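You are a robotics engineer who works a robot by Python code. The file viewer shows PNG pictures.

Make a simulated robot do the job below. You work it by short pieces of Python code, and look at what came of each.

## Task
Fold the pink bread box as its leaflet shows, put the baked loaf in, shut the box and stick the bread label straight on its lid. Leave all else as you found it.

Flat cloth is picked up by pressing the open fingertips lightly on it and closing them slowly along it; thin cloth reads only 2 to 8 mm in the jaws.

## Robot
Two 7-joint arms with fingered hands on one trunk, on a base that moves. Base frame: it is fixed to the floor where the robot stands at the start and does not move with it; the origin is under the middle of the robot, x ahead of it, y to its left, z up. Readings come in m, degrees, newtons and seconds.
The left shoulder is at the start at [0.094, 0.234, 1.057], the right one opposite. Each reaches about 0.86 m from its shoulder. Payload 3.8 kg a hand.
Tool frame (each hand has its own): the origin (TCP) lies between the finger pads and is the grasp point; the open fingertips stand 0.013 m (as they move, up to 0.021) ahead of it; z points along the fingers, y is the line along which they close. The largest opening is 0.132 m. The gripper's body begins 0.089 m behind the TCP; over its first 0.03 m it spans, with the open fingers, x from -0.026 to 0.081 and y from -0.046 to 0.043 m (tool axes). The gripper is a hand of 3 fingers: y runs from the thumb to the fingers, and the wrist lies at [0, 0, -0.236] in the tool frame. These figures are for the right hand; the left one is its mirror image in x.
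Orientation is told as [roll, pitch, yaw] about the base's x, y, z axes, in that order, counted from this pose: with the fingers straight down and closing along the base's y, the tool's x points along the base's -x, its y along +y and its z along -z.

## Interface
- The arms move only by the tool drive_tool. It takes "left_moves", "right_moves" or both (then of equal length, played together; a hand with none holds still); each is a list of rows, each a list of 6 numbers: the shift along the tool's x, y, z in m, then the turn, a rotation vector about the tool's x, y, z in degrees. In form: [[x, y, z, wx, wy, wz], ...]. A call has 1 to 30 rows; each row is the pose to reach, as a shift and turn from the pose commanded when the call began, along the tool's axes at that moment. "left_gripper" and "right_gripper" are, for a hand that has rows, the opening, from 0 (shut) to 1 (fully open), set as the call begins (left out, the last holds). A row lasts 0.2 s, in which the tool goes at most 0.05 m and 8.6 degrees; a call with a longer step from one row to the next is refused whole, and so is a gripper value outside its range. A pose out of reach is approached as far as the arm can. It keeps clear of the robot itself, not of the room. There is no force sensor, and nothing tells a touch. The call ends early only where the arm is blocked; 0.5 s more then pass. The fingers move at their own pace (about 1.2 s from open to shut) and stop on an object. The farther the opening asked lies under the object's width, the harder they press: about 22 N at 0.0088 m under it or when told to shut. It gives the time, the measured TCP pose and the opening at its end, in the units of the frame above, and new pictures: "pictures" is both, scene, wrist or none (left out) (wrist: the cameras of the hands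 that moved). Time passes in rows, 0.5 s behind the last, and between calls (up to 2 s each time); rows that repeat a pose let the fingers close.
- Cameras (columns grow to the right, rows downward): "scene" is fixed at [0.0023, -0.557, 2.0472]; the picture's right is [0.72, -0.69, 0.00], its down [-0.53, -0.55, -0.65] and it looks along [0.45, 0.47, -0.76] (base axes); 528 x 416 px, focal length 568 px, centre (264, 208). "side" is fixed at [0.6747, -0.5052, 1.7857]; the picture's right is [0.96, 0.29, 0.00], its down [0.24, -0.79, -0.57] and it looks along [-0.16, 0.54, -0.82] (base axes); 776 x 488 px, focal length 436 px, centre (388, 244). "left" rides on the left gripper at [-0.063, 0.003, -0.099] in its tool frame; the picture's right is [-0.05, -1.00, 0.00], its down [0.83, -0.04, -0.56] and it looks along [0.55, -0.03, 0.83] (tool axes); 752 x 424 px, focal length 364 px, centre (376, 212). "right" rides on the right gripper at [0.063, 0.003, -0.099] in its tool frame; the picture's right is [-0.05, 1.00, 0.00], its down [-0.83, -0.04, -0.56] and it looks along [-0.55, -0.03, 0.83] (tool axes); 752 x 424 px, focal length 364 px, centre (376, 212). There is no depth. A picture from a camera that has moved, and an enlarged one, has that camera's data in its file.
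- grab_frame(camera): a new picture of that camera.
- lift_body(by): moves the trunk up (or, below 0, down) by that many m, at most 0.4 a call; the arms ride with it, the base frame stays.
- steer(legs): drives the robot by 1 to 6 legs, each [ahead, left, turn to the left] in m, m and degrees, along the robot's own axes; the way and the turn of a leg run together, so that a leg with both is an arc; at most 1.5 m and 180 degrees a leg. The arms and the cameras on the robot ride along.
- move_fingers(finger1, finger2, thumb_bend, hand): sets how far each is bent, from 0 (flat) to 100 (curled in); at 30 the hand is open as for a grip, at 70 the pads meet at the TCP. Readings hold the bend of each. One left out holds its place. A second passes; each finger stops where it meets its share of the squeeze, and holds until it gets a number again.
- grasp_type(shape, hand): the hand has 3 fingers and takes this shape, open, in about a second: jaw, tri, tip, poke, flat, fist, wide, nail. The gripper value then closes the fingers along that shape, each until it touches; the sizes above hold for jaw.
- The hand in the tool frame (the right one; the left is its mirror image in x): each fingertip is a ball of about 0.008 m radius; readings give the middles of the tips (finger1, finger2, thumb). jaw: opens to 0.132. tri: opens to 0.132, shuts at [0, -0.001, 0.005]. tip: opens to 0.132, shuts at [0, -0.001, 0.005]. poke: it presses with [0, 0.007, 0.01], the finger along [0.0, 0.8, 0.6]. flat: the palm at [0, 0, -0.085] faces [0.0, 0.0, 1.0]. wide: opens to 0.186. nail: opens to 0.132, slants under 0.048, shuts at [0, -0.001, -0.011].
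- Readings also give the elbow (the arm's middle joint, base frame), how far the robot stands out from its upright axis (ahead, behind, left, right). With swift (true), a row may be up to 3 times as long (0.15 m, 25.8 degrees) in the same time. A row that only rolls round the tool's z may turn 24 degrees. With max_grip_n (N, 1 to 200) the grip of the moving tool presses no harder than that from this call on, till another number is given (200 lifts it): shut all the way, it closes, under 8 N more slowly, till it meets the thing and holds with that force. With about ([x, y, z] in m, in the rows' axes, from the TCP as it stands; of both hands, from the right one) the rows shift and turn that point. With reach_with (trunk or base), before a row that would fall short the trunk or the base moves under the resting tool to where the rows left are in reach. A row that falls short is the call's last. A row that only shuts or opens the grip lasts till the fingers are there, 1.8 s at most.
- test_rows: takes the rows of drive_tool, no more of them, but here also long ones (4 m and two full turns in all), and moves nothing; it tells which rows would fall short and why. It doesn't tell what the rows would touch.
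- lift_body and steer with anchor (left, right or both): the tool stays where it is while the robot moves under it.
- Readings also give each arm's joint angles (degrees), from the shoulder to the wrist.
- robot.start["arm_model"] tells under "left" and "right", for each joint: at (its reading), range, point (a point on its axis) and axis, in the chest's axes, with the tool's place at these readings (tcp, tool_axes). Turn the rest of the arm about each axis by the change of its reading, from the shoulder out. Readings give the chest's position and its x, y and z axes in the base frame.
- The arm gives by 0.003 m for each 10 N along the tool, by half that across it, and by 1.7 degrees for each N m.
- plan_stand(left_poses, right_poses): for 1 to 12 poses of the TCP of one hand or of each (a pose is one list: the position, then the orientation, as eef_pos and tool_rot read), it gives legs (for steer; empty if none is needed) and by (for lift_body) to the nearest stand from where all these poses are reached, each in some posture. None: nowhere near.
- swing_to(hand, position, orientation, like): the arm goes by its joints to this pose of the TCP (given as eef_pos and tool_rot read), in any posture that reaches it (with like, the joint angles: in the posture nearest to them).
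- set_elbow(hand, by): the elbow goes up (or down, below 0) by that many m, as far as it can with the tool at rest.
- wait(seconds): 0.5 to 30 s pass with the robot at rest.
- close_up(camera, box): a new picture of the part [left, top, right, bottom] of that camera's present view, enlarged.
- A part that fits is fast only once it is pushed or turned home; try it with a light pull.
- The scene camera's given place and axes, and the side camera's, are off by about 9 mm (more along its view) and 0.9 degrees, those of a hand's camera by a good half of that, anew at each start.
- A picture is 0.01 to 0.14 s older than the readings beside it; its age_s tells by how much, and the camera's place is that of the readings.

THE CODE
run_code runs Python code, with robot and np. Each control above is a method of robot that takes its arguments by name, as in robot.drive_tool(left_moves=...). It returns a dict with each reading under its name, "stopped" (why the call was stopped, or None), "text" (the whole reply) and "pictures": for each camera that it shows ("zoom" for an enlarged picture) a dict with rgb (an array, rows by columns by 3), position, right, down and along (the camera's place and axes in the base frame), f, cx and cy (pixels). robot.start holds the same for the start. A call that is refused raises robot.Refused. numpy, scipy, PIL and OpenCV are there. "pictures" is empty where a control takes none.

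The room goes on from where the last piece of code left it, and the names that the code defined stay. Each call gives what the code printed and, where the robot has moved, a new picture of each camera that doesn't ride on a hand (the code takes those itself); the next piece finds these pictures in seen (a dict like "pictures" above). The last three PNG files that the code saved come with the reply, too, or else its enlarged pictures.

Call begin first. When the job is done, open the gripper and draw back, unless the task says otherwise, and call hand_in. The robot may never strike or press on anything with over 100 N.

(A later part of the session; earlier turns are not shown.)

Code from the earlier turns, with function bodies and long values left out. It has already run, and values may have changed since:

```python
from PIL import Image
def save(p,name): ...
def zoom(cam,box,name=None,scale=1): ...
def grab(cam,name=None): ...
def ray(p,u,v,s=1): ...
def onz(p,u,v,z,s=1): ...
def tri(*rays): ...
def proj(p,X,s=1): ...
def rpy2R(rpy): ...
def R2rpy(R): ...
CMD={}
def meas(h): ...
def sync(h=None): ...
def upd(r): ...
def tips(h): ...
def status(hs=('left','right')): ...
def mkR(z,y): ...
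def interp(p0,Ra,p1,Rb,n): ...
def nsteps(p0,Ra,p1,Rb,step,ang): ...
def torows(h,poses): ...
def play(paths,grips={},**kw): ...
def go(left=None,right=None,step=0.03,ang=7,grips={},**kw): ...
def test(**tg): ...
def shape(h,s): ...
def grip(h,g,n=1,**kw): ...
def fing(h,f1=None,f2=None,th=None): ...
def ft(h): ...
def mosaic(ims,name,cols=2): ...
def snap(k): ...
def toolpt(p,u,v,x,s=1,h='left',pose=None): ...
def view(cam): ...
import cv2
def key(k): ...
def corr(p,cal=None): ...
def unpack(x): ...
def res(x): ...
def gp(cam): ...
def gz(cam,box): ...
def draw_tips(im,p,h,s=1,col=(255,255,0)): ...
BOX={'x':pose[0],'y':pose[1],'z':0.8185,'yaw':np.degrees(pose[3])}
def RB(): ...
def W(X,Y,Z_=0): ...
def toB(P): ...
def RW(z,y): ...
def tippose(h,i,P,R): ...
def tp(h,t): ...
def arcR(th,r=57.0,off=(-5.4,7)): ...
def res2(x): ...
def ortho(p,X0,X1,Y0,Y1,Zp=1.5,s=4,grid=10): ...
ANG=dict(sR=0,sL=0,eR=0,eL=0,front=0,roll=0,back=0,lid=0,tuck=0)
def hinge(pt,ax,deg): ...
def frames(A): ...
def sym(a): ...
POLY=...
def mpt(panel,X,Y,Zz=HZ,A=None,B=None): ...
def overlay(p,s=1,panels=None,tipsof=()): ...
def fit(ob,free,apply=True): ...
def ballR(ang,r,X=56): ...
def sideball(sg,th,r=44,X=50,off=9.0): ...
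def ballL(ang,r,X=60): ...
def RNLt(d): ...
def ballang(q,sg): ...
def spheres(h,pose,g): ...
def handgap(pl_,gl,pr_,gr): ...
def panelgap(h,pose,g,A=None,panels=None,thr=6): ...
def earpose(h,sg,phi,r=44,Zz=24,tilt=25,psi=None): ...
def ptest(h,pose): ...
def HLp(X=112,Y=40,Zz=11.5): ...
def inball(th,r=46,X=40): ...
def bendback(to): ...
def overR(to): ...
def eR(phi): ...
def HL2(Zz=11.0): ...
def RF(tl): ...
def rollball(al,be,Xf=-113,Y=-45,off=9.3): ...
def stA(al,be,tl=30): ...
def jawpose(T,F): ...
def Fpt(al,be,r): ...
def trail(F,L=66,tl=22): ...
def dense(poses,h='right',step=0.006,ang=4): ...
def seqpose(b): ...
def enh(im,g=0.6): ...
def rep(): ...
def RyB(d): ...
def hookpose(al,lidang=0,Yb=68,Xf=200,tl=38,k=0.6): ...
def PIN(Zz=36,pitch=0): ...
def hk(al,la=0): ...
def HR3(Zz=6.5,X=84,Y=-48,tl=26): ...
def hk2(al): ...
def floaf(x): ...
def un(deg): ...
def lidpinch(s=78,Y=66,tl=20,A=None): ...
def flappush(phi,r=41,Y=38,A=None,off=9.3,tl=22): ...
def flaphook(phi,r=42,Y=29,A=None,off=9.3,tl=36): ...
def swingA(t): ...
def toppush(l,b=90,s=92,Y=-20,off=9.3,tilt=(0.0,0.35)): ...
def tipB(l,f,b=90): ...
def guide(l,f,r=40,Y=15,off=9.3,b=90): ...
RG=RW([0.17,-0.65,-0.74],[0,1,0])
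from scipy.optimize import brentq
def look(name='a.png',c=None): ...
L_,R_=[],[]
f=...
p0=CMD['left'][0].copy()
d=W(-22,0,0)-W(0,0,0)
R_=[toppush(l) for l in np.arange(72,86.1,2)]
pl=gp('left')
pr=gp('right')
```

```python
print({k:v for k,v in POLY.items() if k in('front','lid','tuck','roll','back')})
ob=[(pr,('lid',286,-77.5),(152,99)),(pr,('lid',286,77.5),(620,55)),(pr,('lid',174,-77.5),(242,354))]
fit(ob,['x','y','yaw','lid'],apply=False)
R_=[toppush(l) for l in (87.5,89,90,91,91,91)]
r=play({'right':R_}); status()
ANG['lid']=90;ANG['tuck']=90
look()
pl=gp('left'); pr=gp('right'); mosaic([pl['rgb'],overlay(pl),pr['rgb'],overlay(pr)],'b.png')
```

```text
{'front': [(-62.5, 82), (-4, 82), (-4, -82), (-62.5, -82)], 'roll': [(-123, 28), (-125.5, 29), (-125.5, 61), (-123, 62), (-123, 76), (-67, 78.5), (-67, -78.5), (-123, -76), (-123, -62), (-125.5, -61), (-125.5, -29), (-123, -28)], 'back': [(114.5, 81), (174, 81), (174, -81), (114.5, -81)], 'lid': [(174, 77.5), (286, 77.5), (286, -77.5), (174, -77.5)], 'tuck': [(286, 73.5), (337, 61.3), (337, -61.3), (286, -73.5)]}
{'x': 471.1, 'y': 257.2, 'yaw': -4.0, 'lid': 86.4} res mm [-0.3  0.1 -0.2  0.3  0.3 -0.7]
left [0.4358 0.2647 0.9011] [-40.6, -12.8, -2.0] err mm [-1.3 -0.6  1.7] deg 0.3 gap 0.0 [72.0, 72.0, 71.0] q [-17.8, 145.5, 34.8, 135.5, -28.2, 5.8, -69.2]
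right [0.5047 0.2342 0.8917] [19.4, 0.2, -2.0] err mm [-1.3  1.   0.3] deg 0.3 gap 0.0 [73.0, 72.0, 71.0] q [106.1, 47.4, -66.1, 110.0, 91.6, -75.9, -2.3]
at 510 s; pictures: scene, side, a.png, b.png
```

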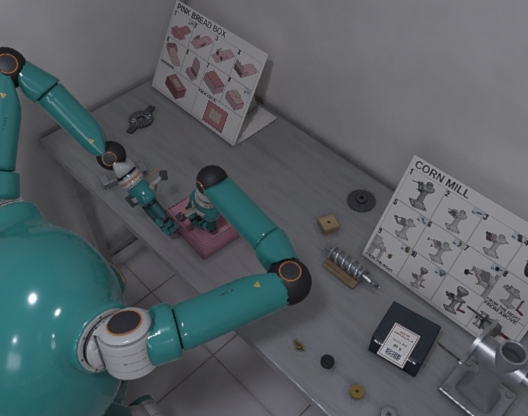

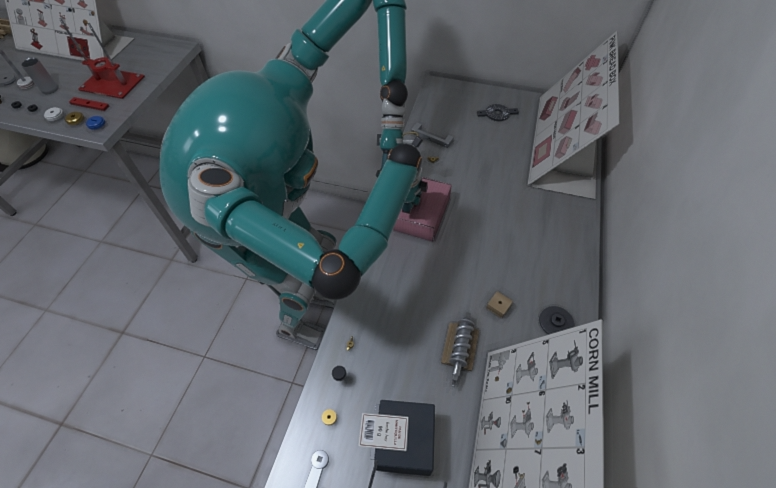

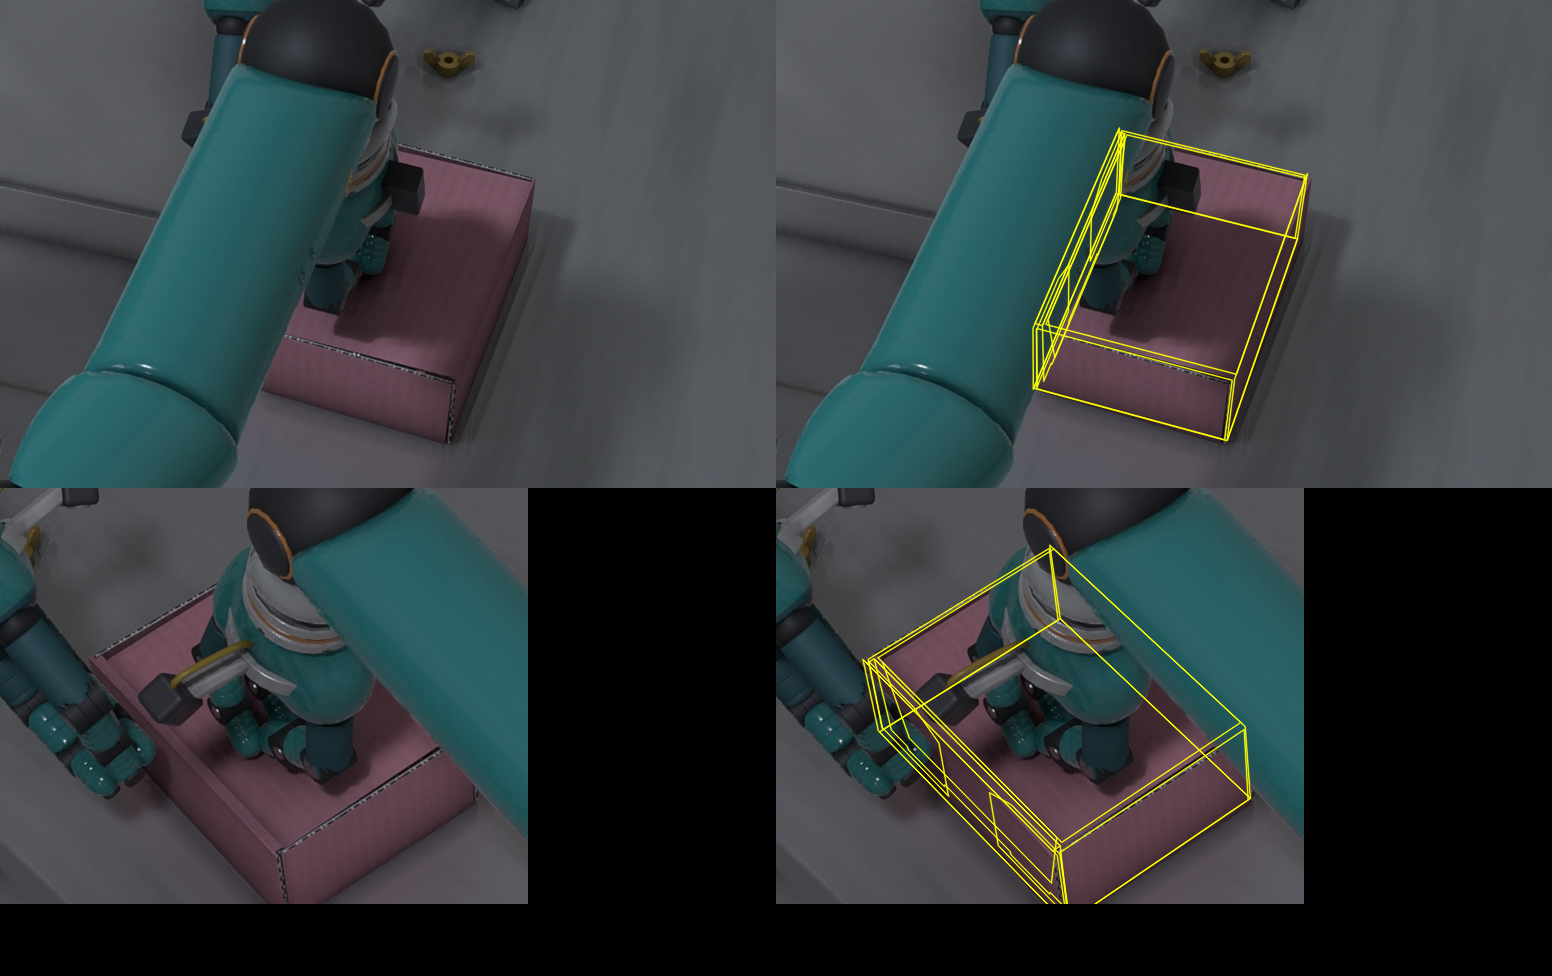

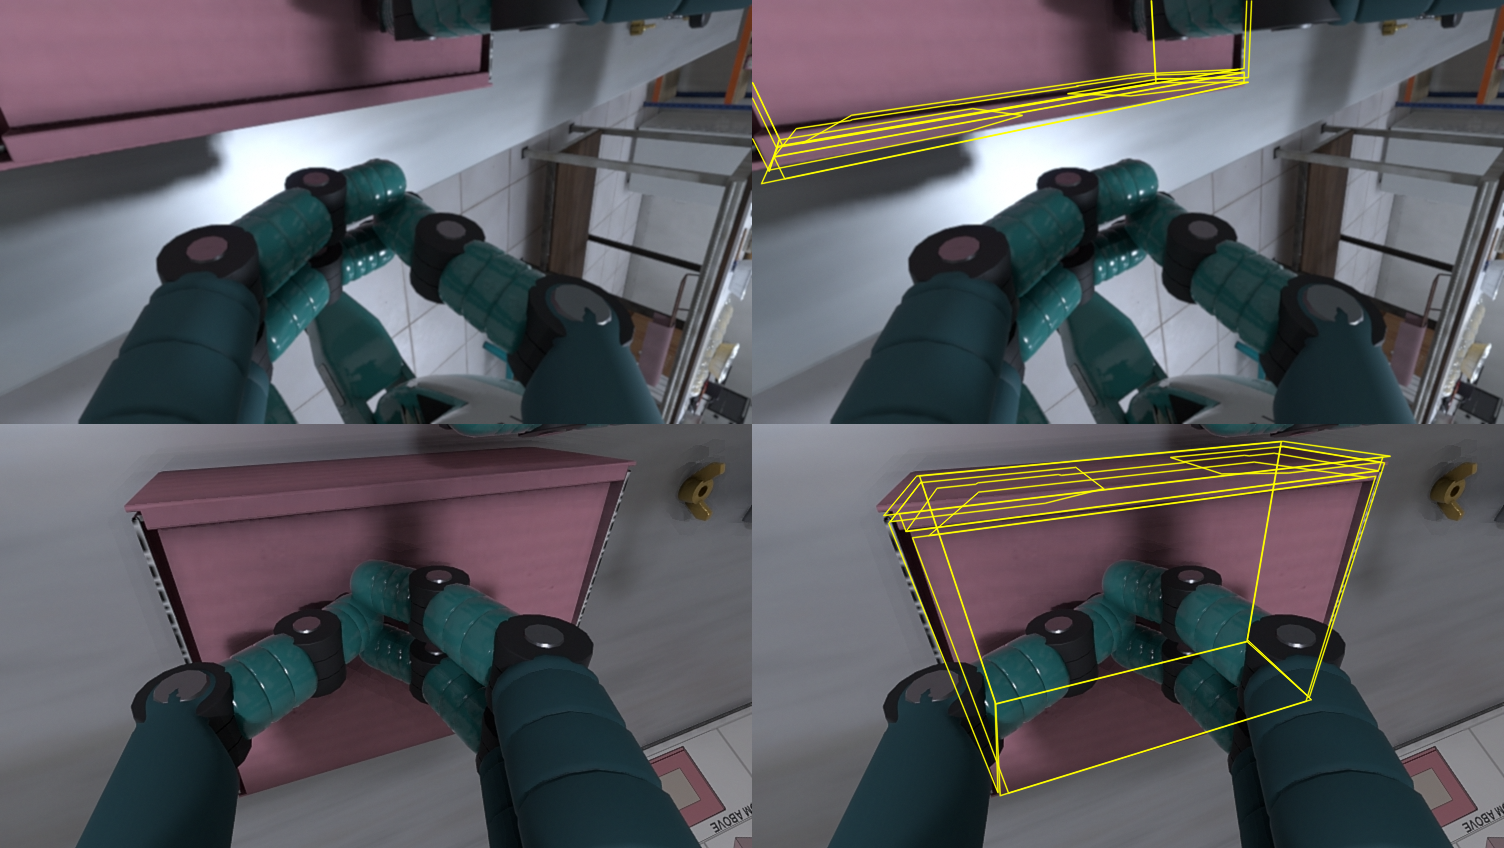

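```python
BOX.update(x=0.4711,y=0.2572,yaw=-3.8)
p0=CMD['right'][0].copy()
r=go(right=(p0+[0,0,0.012],None),step=0.002); status()
look()
pl=gp('left'); pr=gp('right'); mosaic([pl['rgb'],overlay(pl),pr['rgb'],overlay(pr)],'b.png')
```

```text
left [0.4359 0.2647 0.9011] [-40.6, -12.8, -2.0] err mm [-1.2 -0.6  1.7] deg 0.3 gap 0.0 [72.0, 72.0, 71.0] q [-17.8, 145.5, 34.8, 135.5, -28.2, 5.8, -69.2]
right [0.5061 0.2333 0.904 ] [19.4, 0.2, -2.0] err mm [0.1 0.1 0.6] deg 0.3 gap 0.0 [73.0, 72.0, 71.0] q [107.1, 47.6, -65.3, 109.9, 92.8, -76.9, -2.2]
at 511 s; pictures: scene, side, a.png, b.png
```

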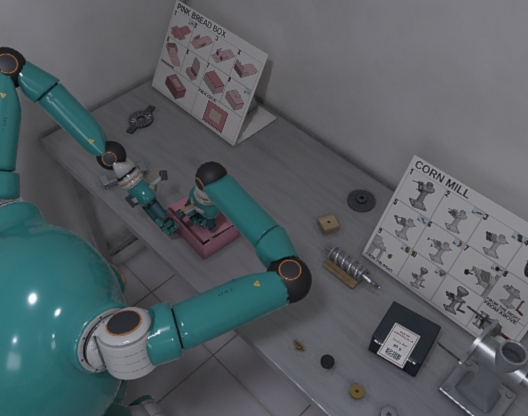

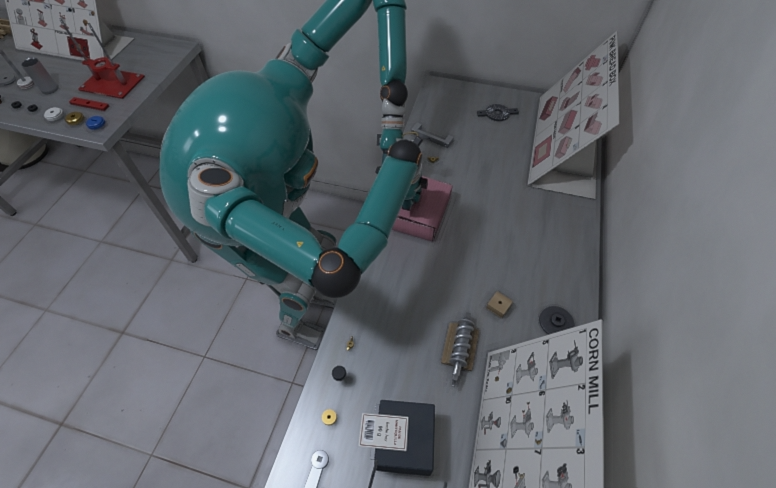

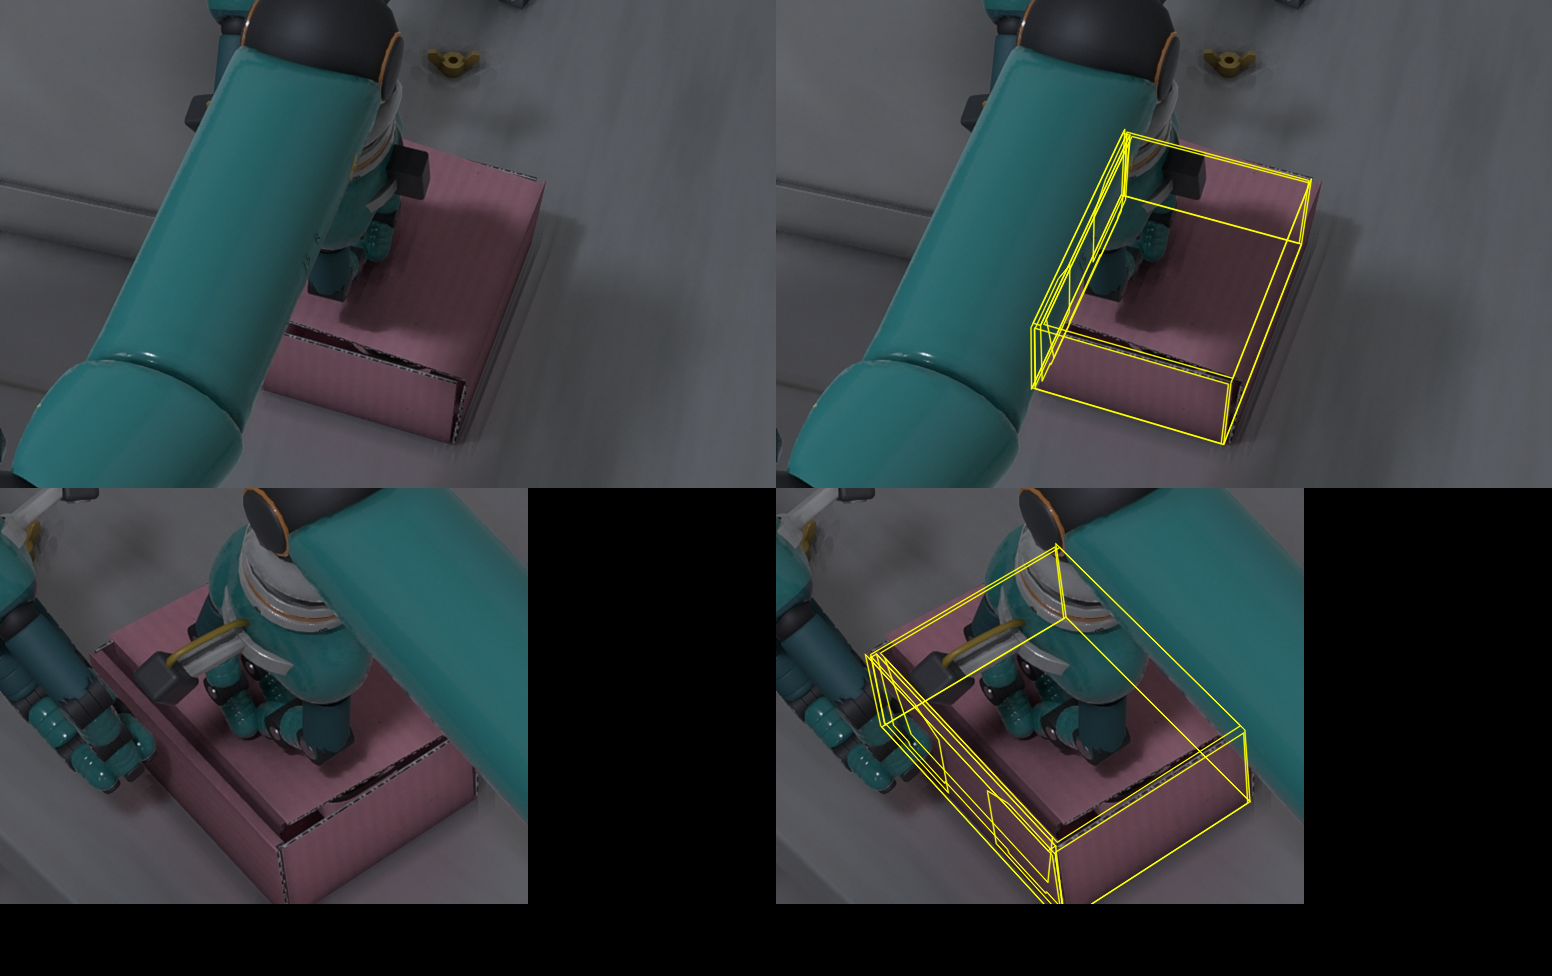

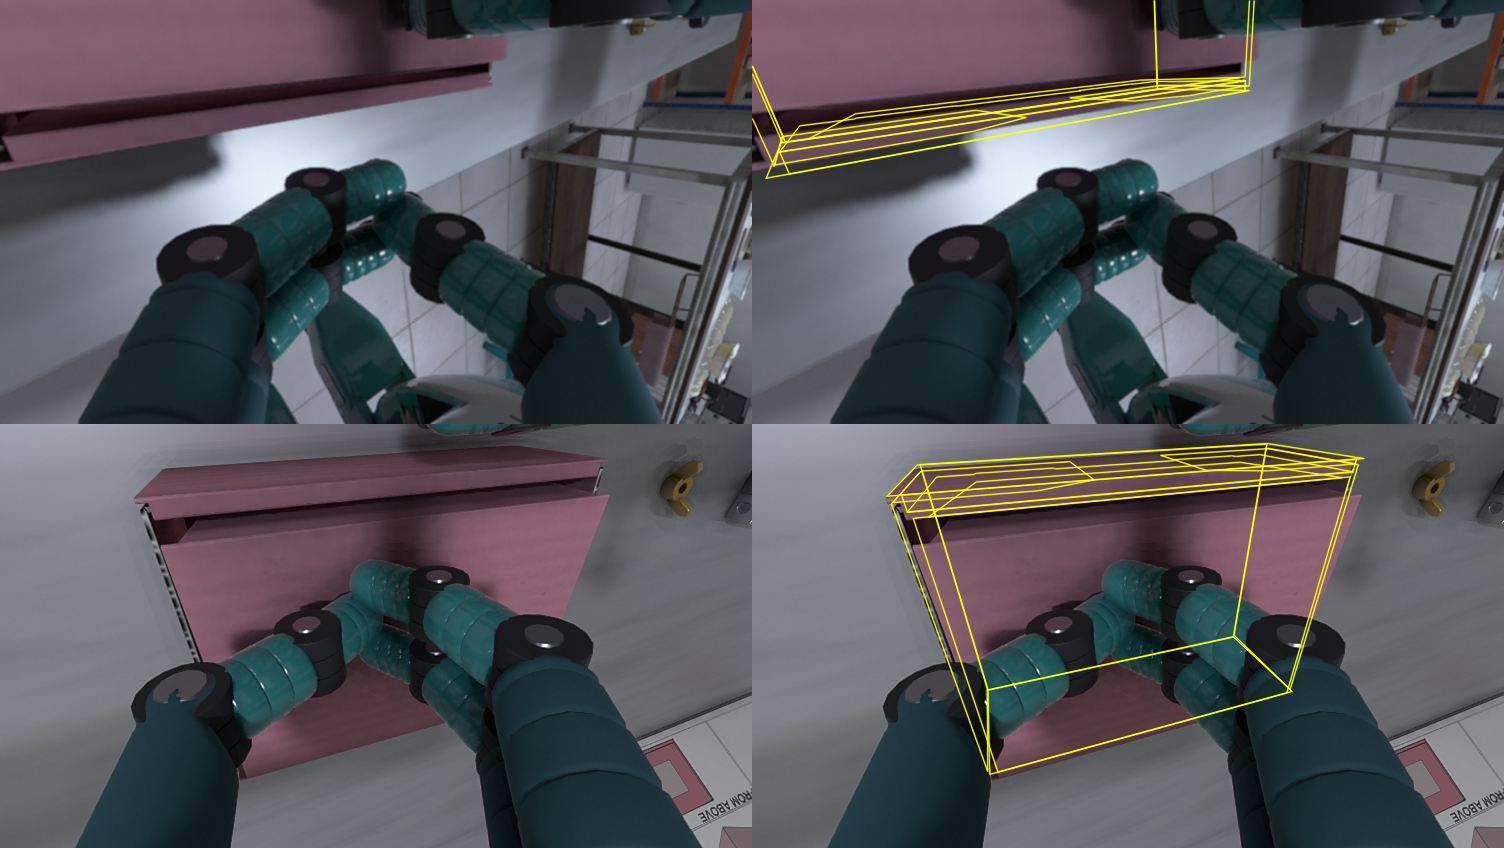

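```python
ob=[(pr,('lid',286,-77.5),(162,121)),(pr,('lid',286,77.5),(609,71)),(pr,('lid',174,-77.5),(246,354))]
fit(ob,['back','lid'],apply=False)
p1=CMD['right'][0].copy()
r=go(right=(p1+[0,0,0.012],None),step=0.002); status()
look()
pl=gp('left'); pr=gp('right'); mosaic([pl['rgb'],overlay(pl),pr['rgb'],overlay(pr)],'b.png')
```

```text
{'back': 85.6, 'lid': 90.8} res mm [ 0.4 -0.2  0.2 -0.2  1.   0.2]
left [0.4359 0.2647 0.9011] [-40.6, -12.8, -2.0] err mm [-1.2 -0.6  1.7] deg 0.3 gap 0.0 [72.0, 72.0, 71.0] q [-17.8, 145.5, 34.8, 135.5, -28.2, 5.8, -69.2]
right [0.5056 0.2341 0.9159] [19.4, 0.2, -2.0] err mm [-0.4  0.9  0.5] deg 0.3 gap 0.0 [73.0, 72.0, 71.0] q [108.1, 47.7, -64.4, 109.5, 94.2, -77.9, -2.2]
at 513 s; pictures: scene, side, a.png, b.png
```

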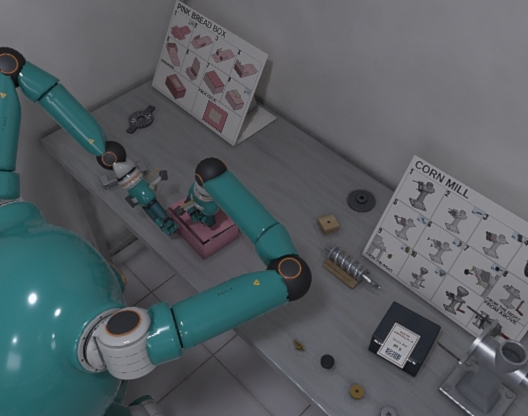

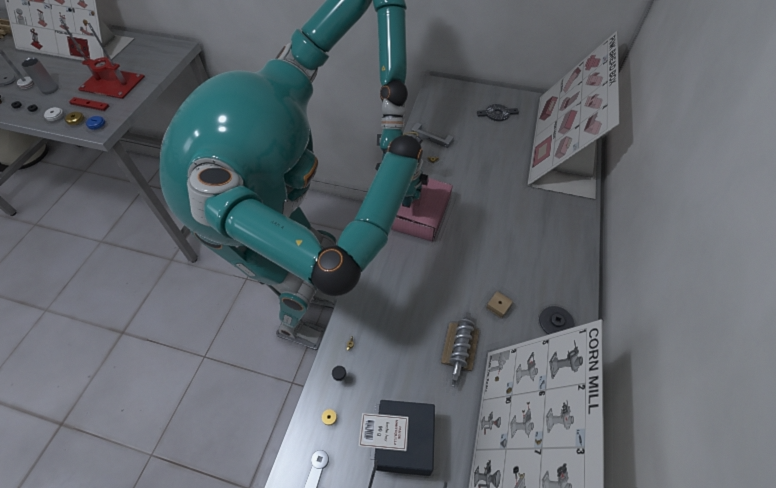

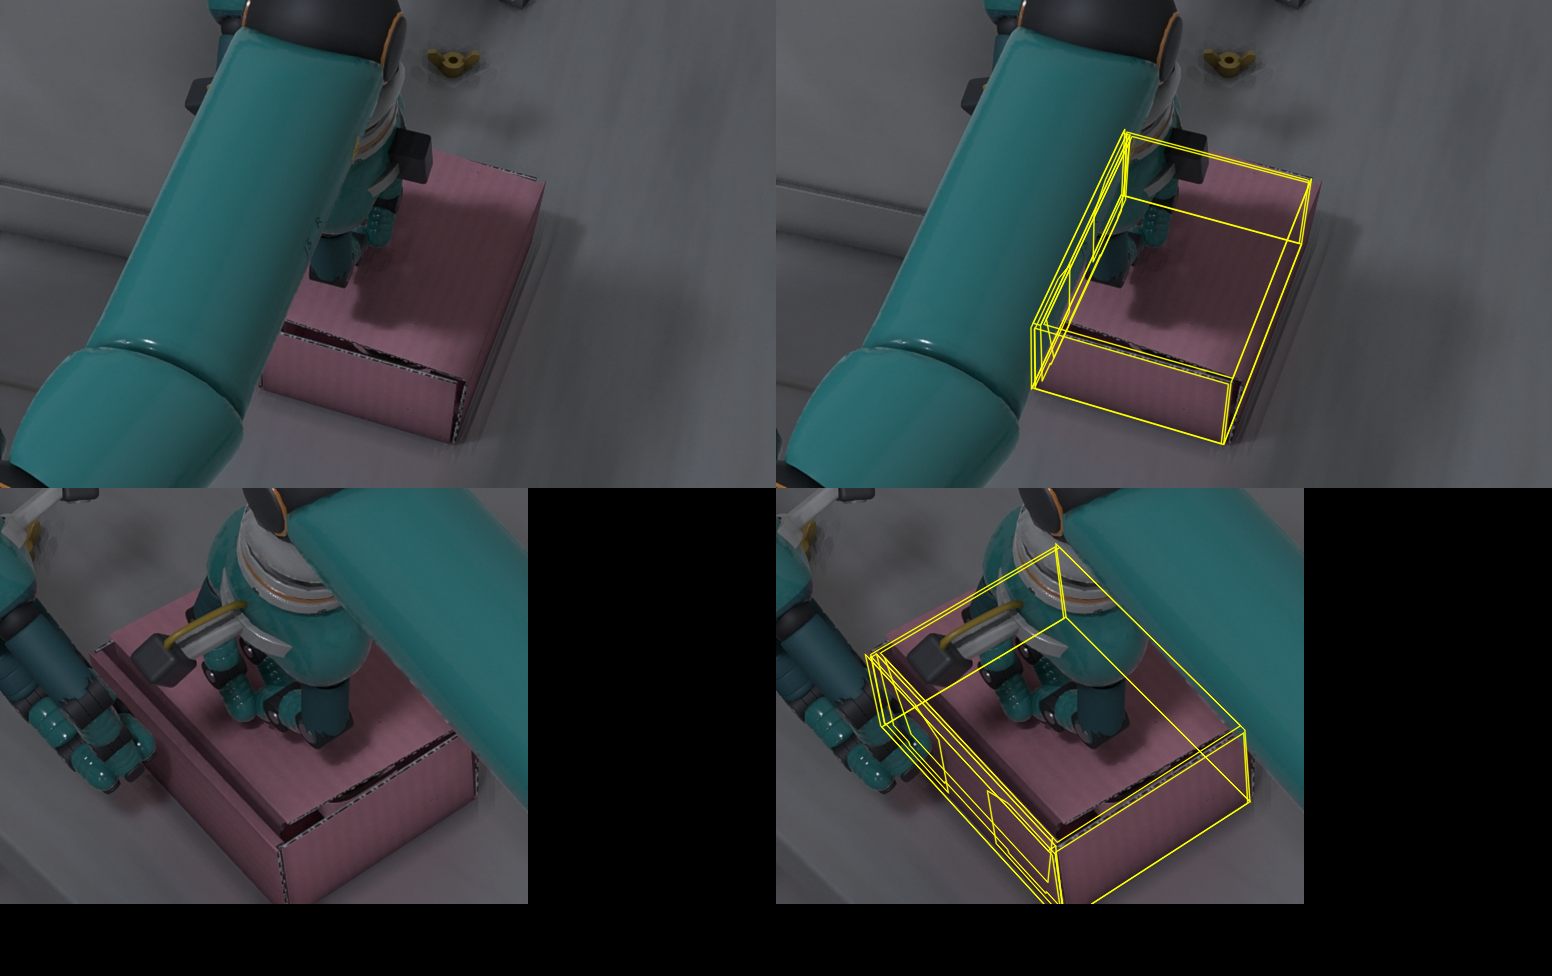

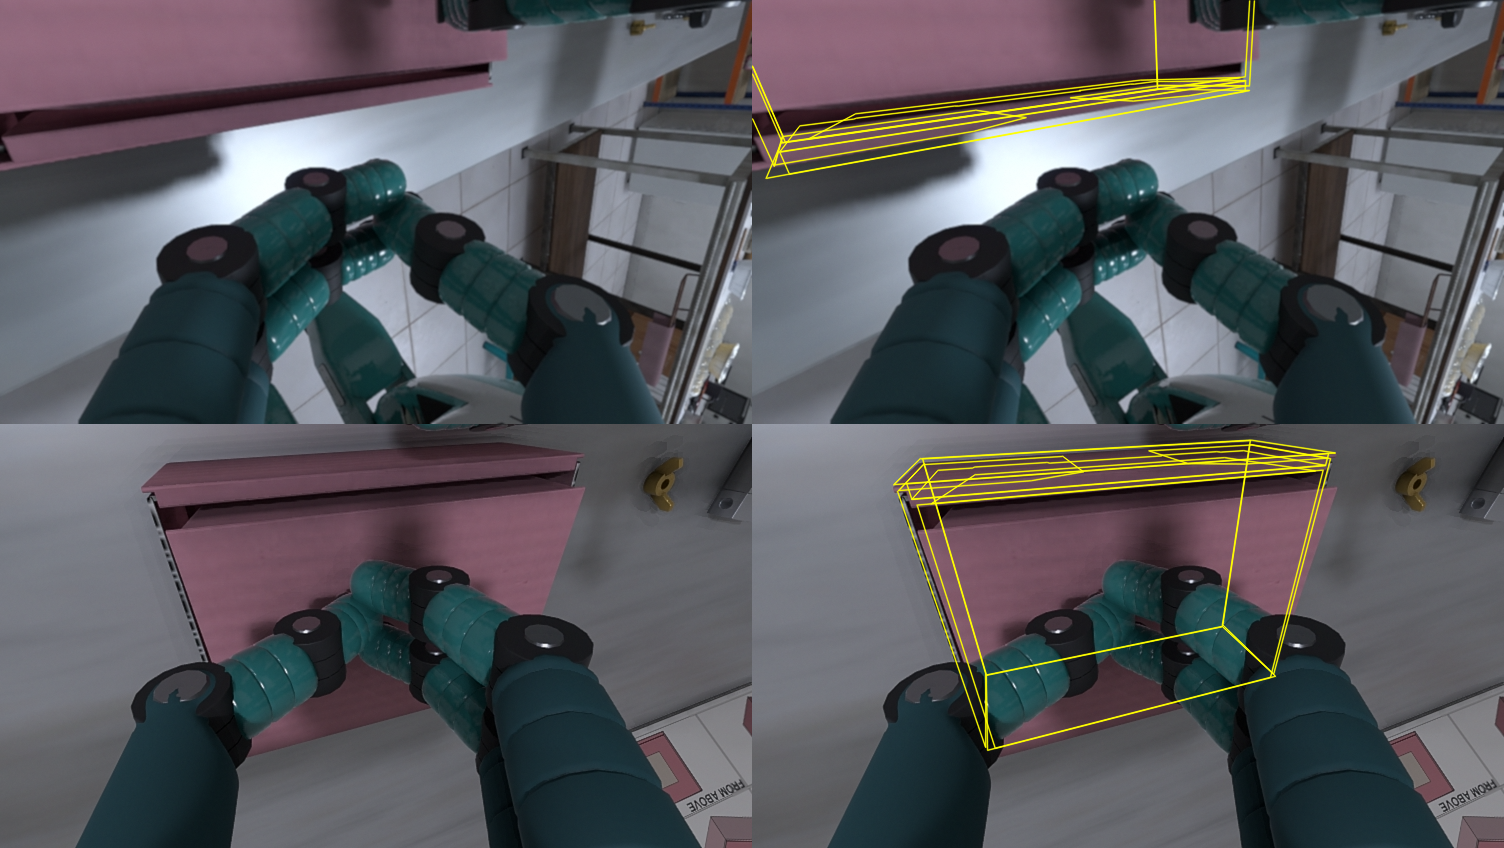

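```python
ANG.update(back=85.6,lid=90.8,tuck=88)
boxS=[int(x) for x in (*(proj(gp('side'),W(50,0,60))-[56,42]),*(proj(gp('side'),W(50,0,60))+[56,42]))]
boxC=[int(x) for x in (*(proj(gp('scene'),W(50,0,40))-[48,36]),*(proj(gp('scene'),W(50,0,40))+[48,36]))]
hi=CMD['right']
b0=(gz('side',boxS),gz('scene',boxC),gp('right'))
P=[toppush(90.8,b=85.6,s=98,Y=-5,off=14),toppush(90.8,b=85.6,s=98,Y=-5),toppush(90,b=90,s=98,Y=-5),toppush(92.5,b=90.5,s=98,Y=-5)]
for q in P: print(toB(q[0]).round(1),handgap(CMD['left'],0,q,0))
r=play({'right':dense(P,step=0.003)+[P[-1]]*4}); status()
b1=(gz('side',boxS),gz('scene',boxC),gp('right'))
r=go(right=(P[-1][0]+[0,0,0.02],None),step=0.002)
r=go(right=hi,step=0.01); status()
b2=(gz('side',boxS),gz('scene',boxC),gp('right'))
mosaic([b0[0]['rgb'],b0[1]['rgb'],b1[0]['rgb'],b1[1]['rgb'],b2[0]['rgb'],b2[1]['rgb']],'a.png')
mosaic([b0[2]['rgb'],b1[2]['rgb'],b2[2]['rgb'],overlay(b2[2])],'b.png')
```

```text
[34.1 -8.7 83.2] (28.0, 'f10', 'f10')
[33.8 -8.7 78.5] (27.2, 'f10', 'f10')
[28.5 -8.7 72.5] (21.3, 'f10', 'f10')
[27.6 -8.7 67.4] (20.1, 'f10', 'f10')
left [0.4357 0.2646 0.901 ] [-40.6, -12.8, -2.0] err mm [-1.4 -0.7  1.6] deg 0.3 gap 0.0 [72.0, 72.0, 71.0] q [-17.8, 145.5, 34.8, 135.5, -28.2, 5.8, -69.3]
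right [0.4978 0.2459 0.8894] [19.4, -0.2, -3.7] err mm [-0.3 -0.8  1.5] deg 0.2 gap 0.0 [73.0, 72.0, 72.0] q [107.2, 45.6, -67.5, 110.6, 90.1, -75.1, 2.1]
left [0.4359 0.2647 0.9011] [-40.6, -12.8, -2.0] err mm [-1.2 -0.6  1.7] deg 0.3 gap 0.0 [72.0, 72.0, 71.0] q [-17.8, 145.5, 34.8, 135.5, -28.2, 5.8, -69.3]
right [0.5061 0.2322 0.9155] [19.4, 0.2, -2.3] err mm [ 0.1 -1.   0.1] deg 0.2 gap 0.0 [73.0, 72.0, 71.0] q [108.4, 47.8, -64.9, 109.7, 94.2, -77.5, -2.0]
at 519 s; pictures: scene, side, a.png, b.png
```

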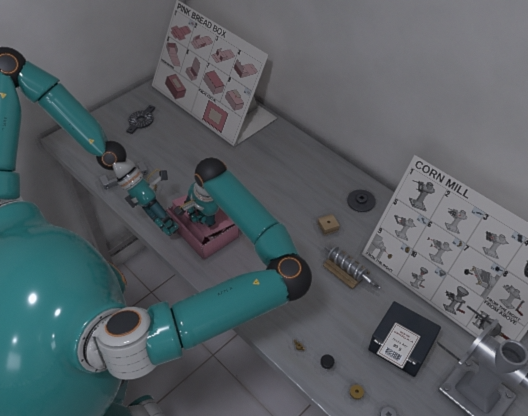

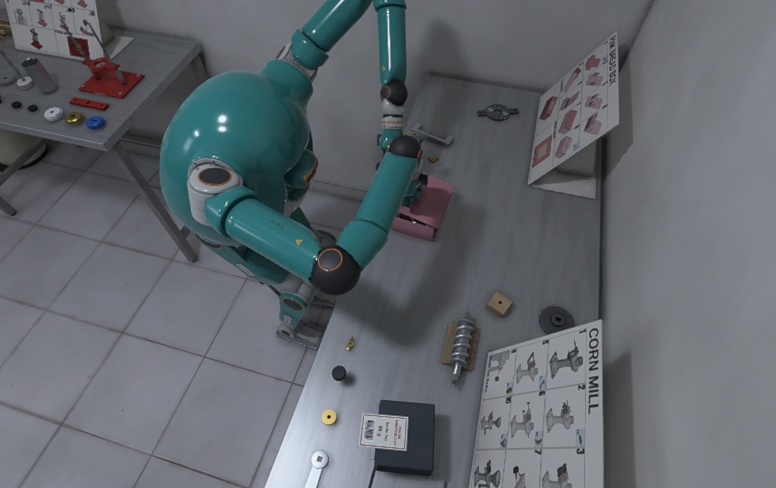

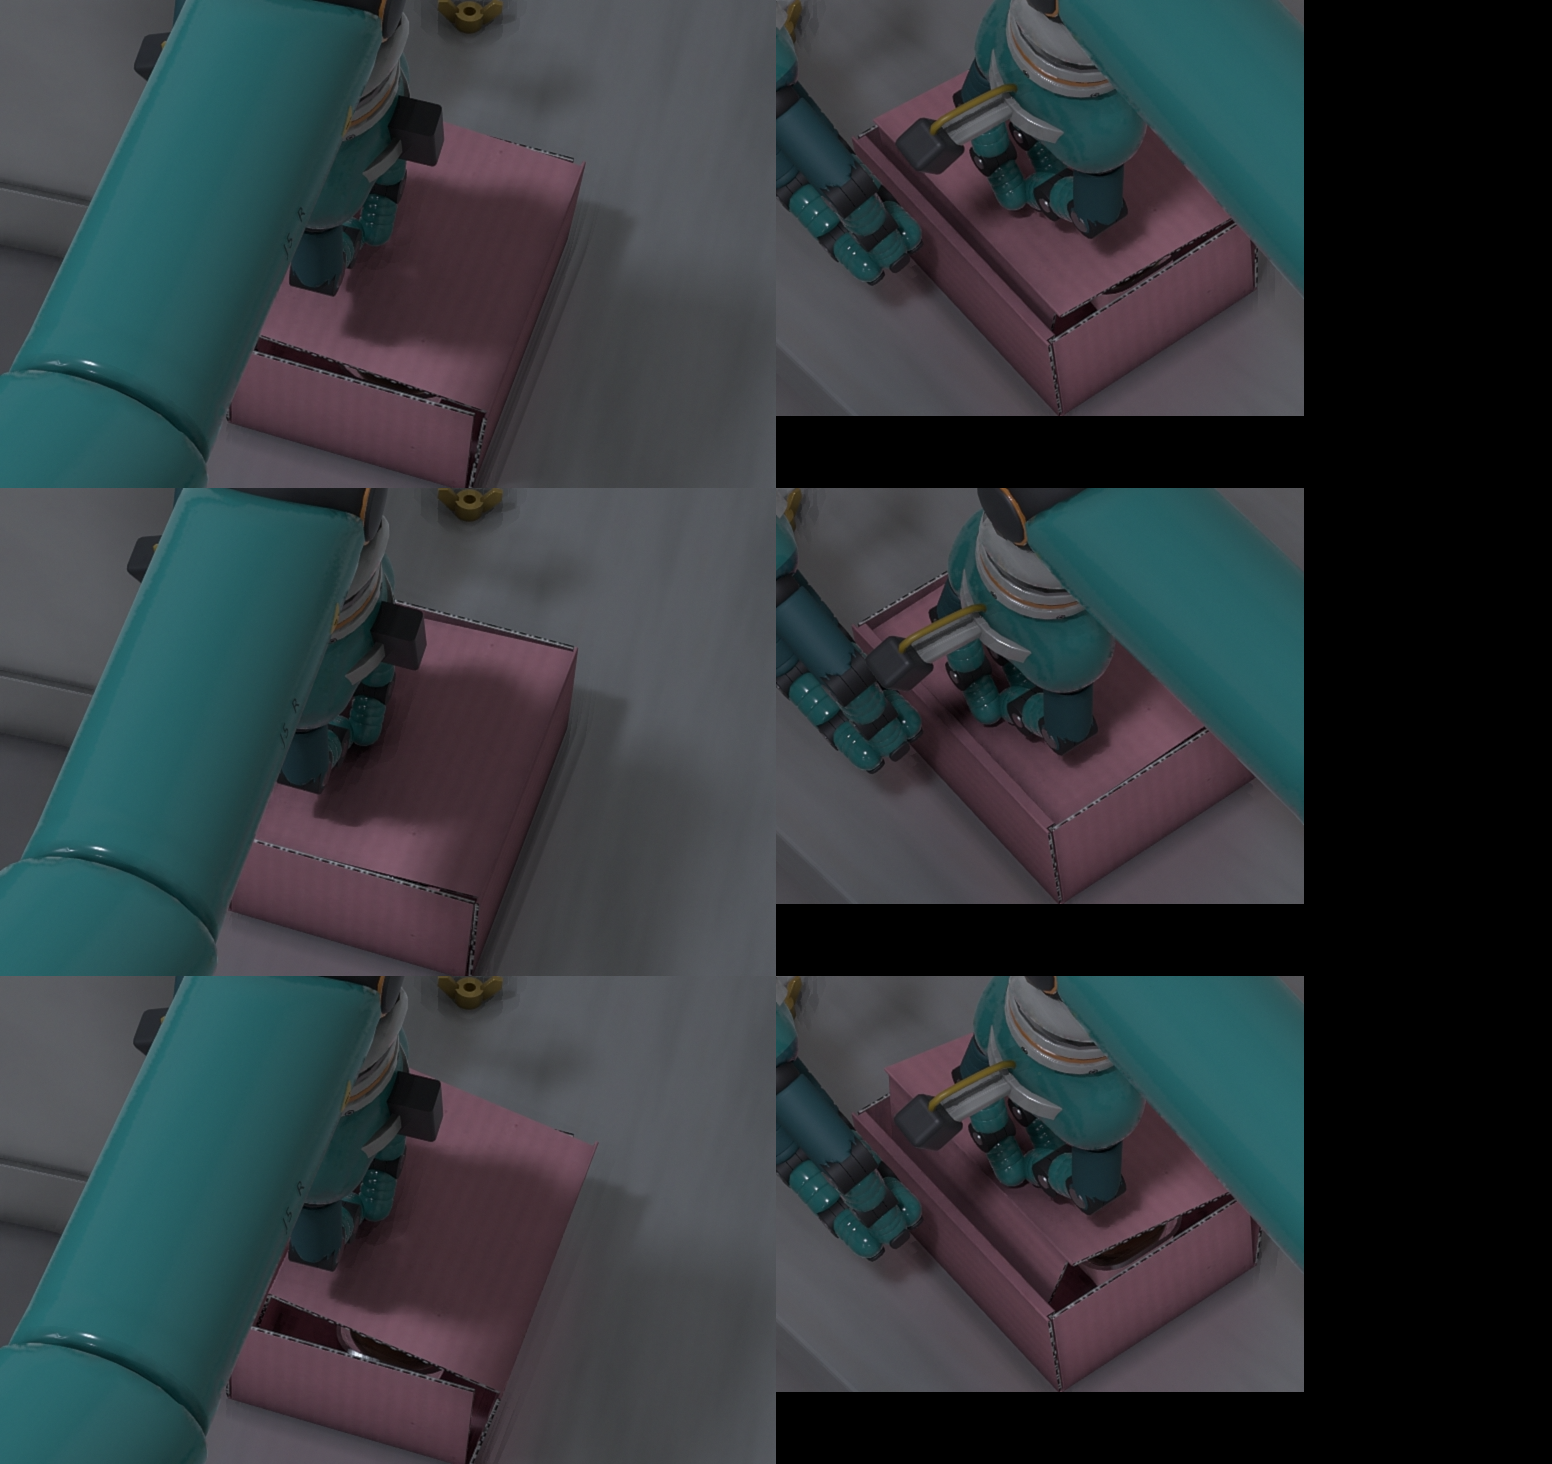

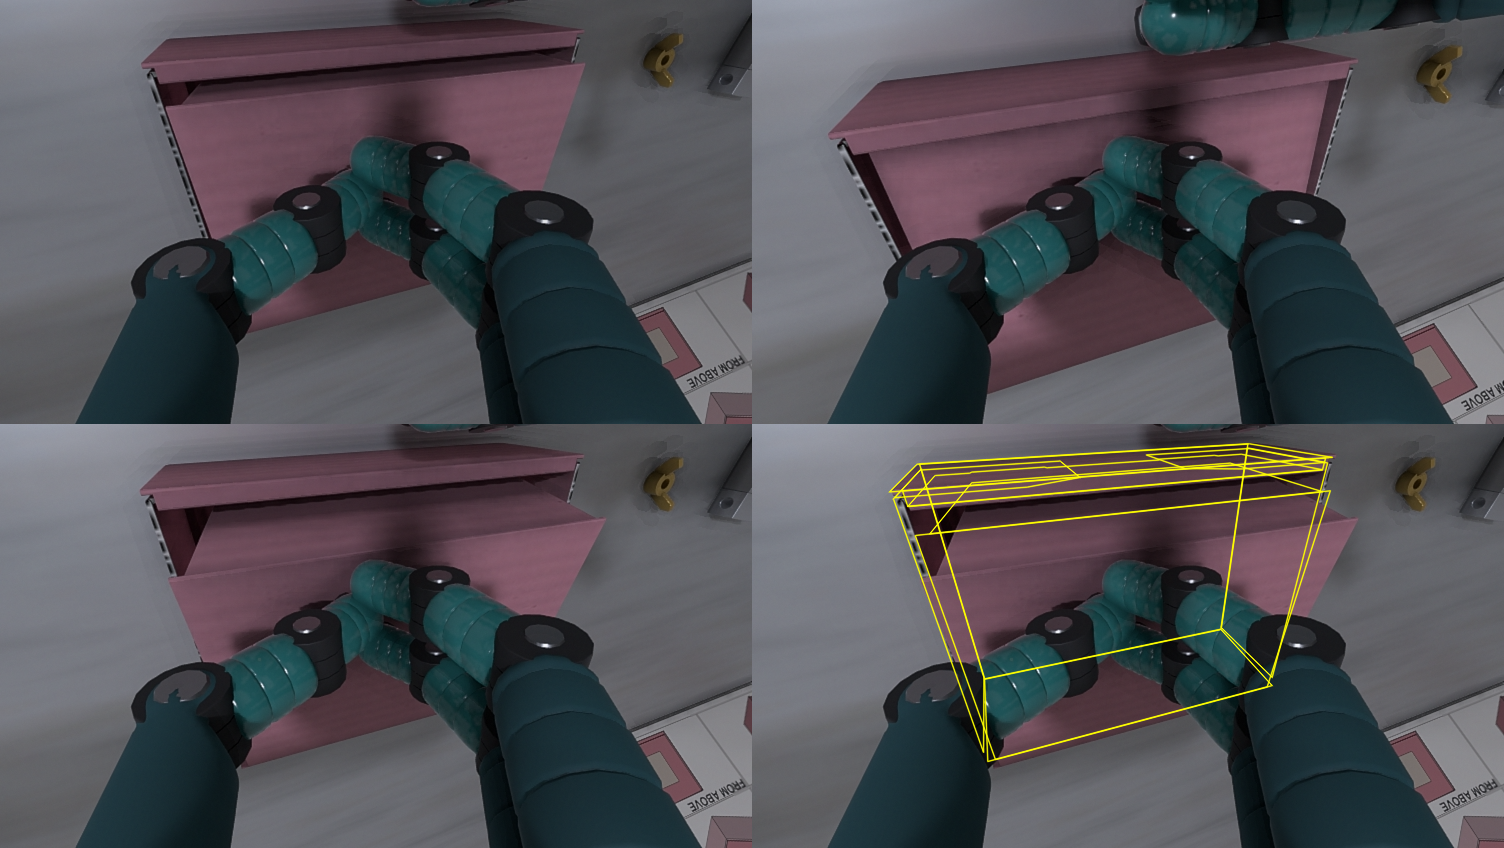

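```python
pr=b2[2]
save(pr,'a.png') if False else None
im=cv2.resize(enh(pr['rgb']),None,fx=2,fy=2,interpolation=cv2.INTER_CUBIC); Image.fromarray(im).save('a.png')
ob=[(pr,('lid',286,-77.5),(170,153)),(pr,('lid',286,77.5),(606,95)),(pr,('lid',174,-77.5),(246,342))]
fit(ob,['back','lid'],apply=False)
ob0=[(b0[2],('lid',286,-77.5),(167,107)),(b0[2],('lid',286,77.5),(585,63))]
fit(ob0,['back','lid'],apply=False)
z=gz('side',boxS); Image.fromarray(cv2.resize(enh(z['rgb']),None,fx=2,fy=2,interpolation=cv2.INTER_CUBIC)).save('b.png')
z2=gz('scene',boxC); Image.fromarray(cv2.resize(enh(z2['rgb']),None,fx=2.5,fy=2.5,interpolation=cv2.INTER_CUBIC)).save('c.png')
```

```text
{'back': 80.7, 'lid': 87.1} res mm [-1.7  0.6 -0.6  0.1 -0.2 -0.4]
{'back': 85.7, 'lid': 89.7} res mm [-0.1 -0.2 -0.   0.2]
at 519 s; pictures: a.png, b.png, c.png
```

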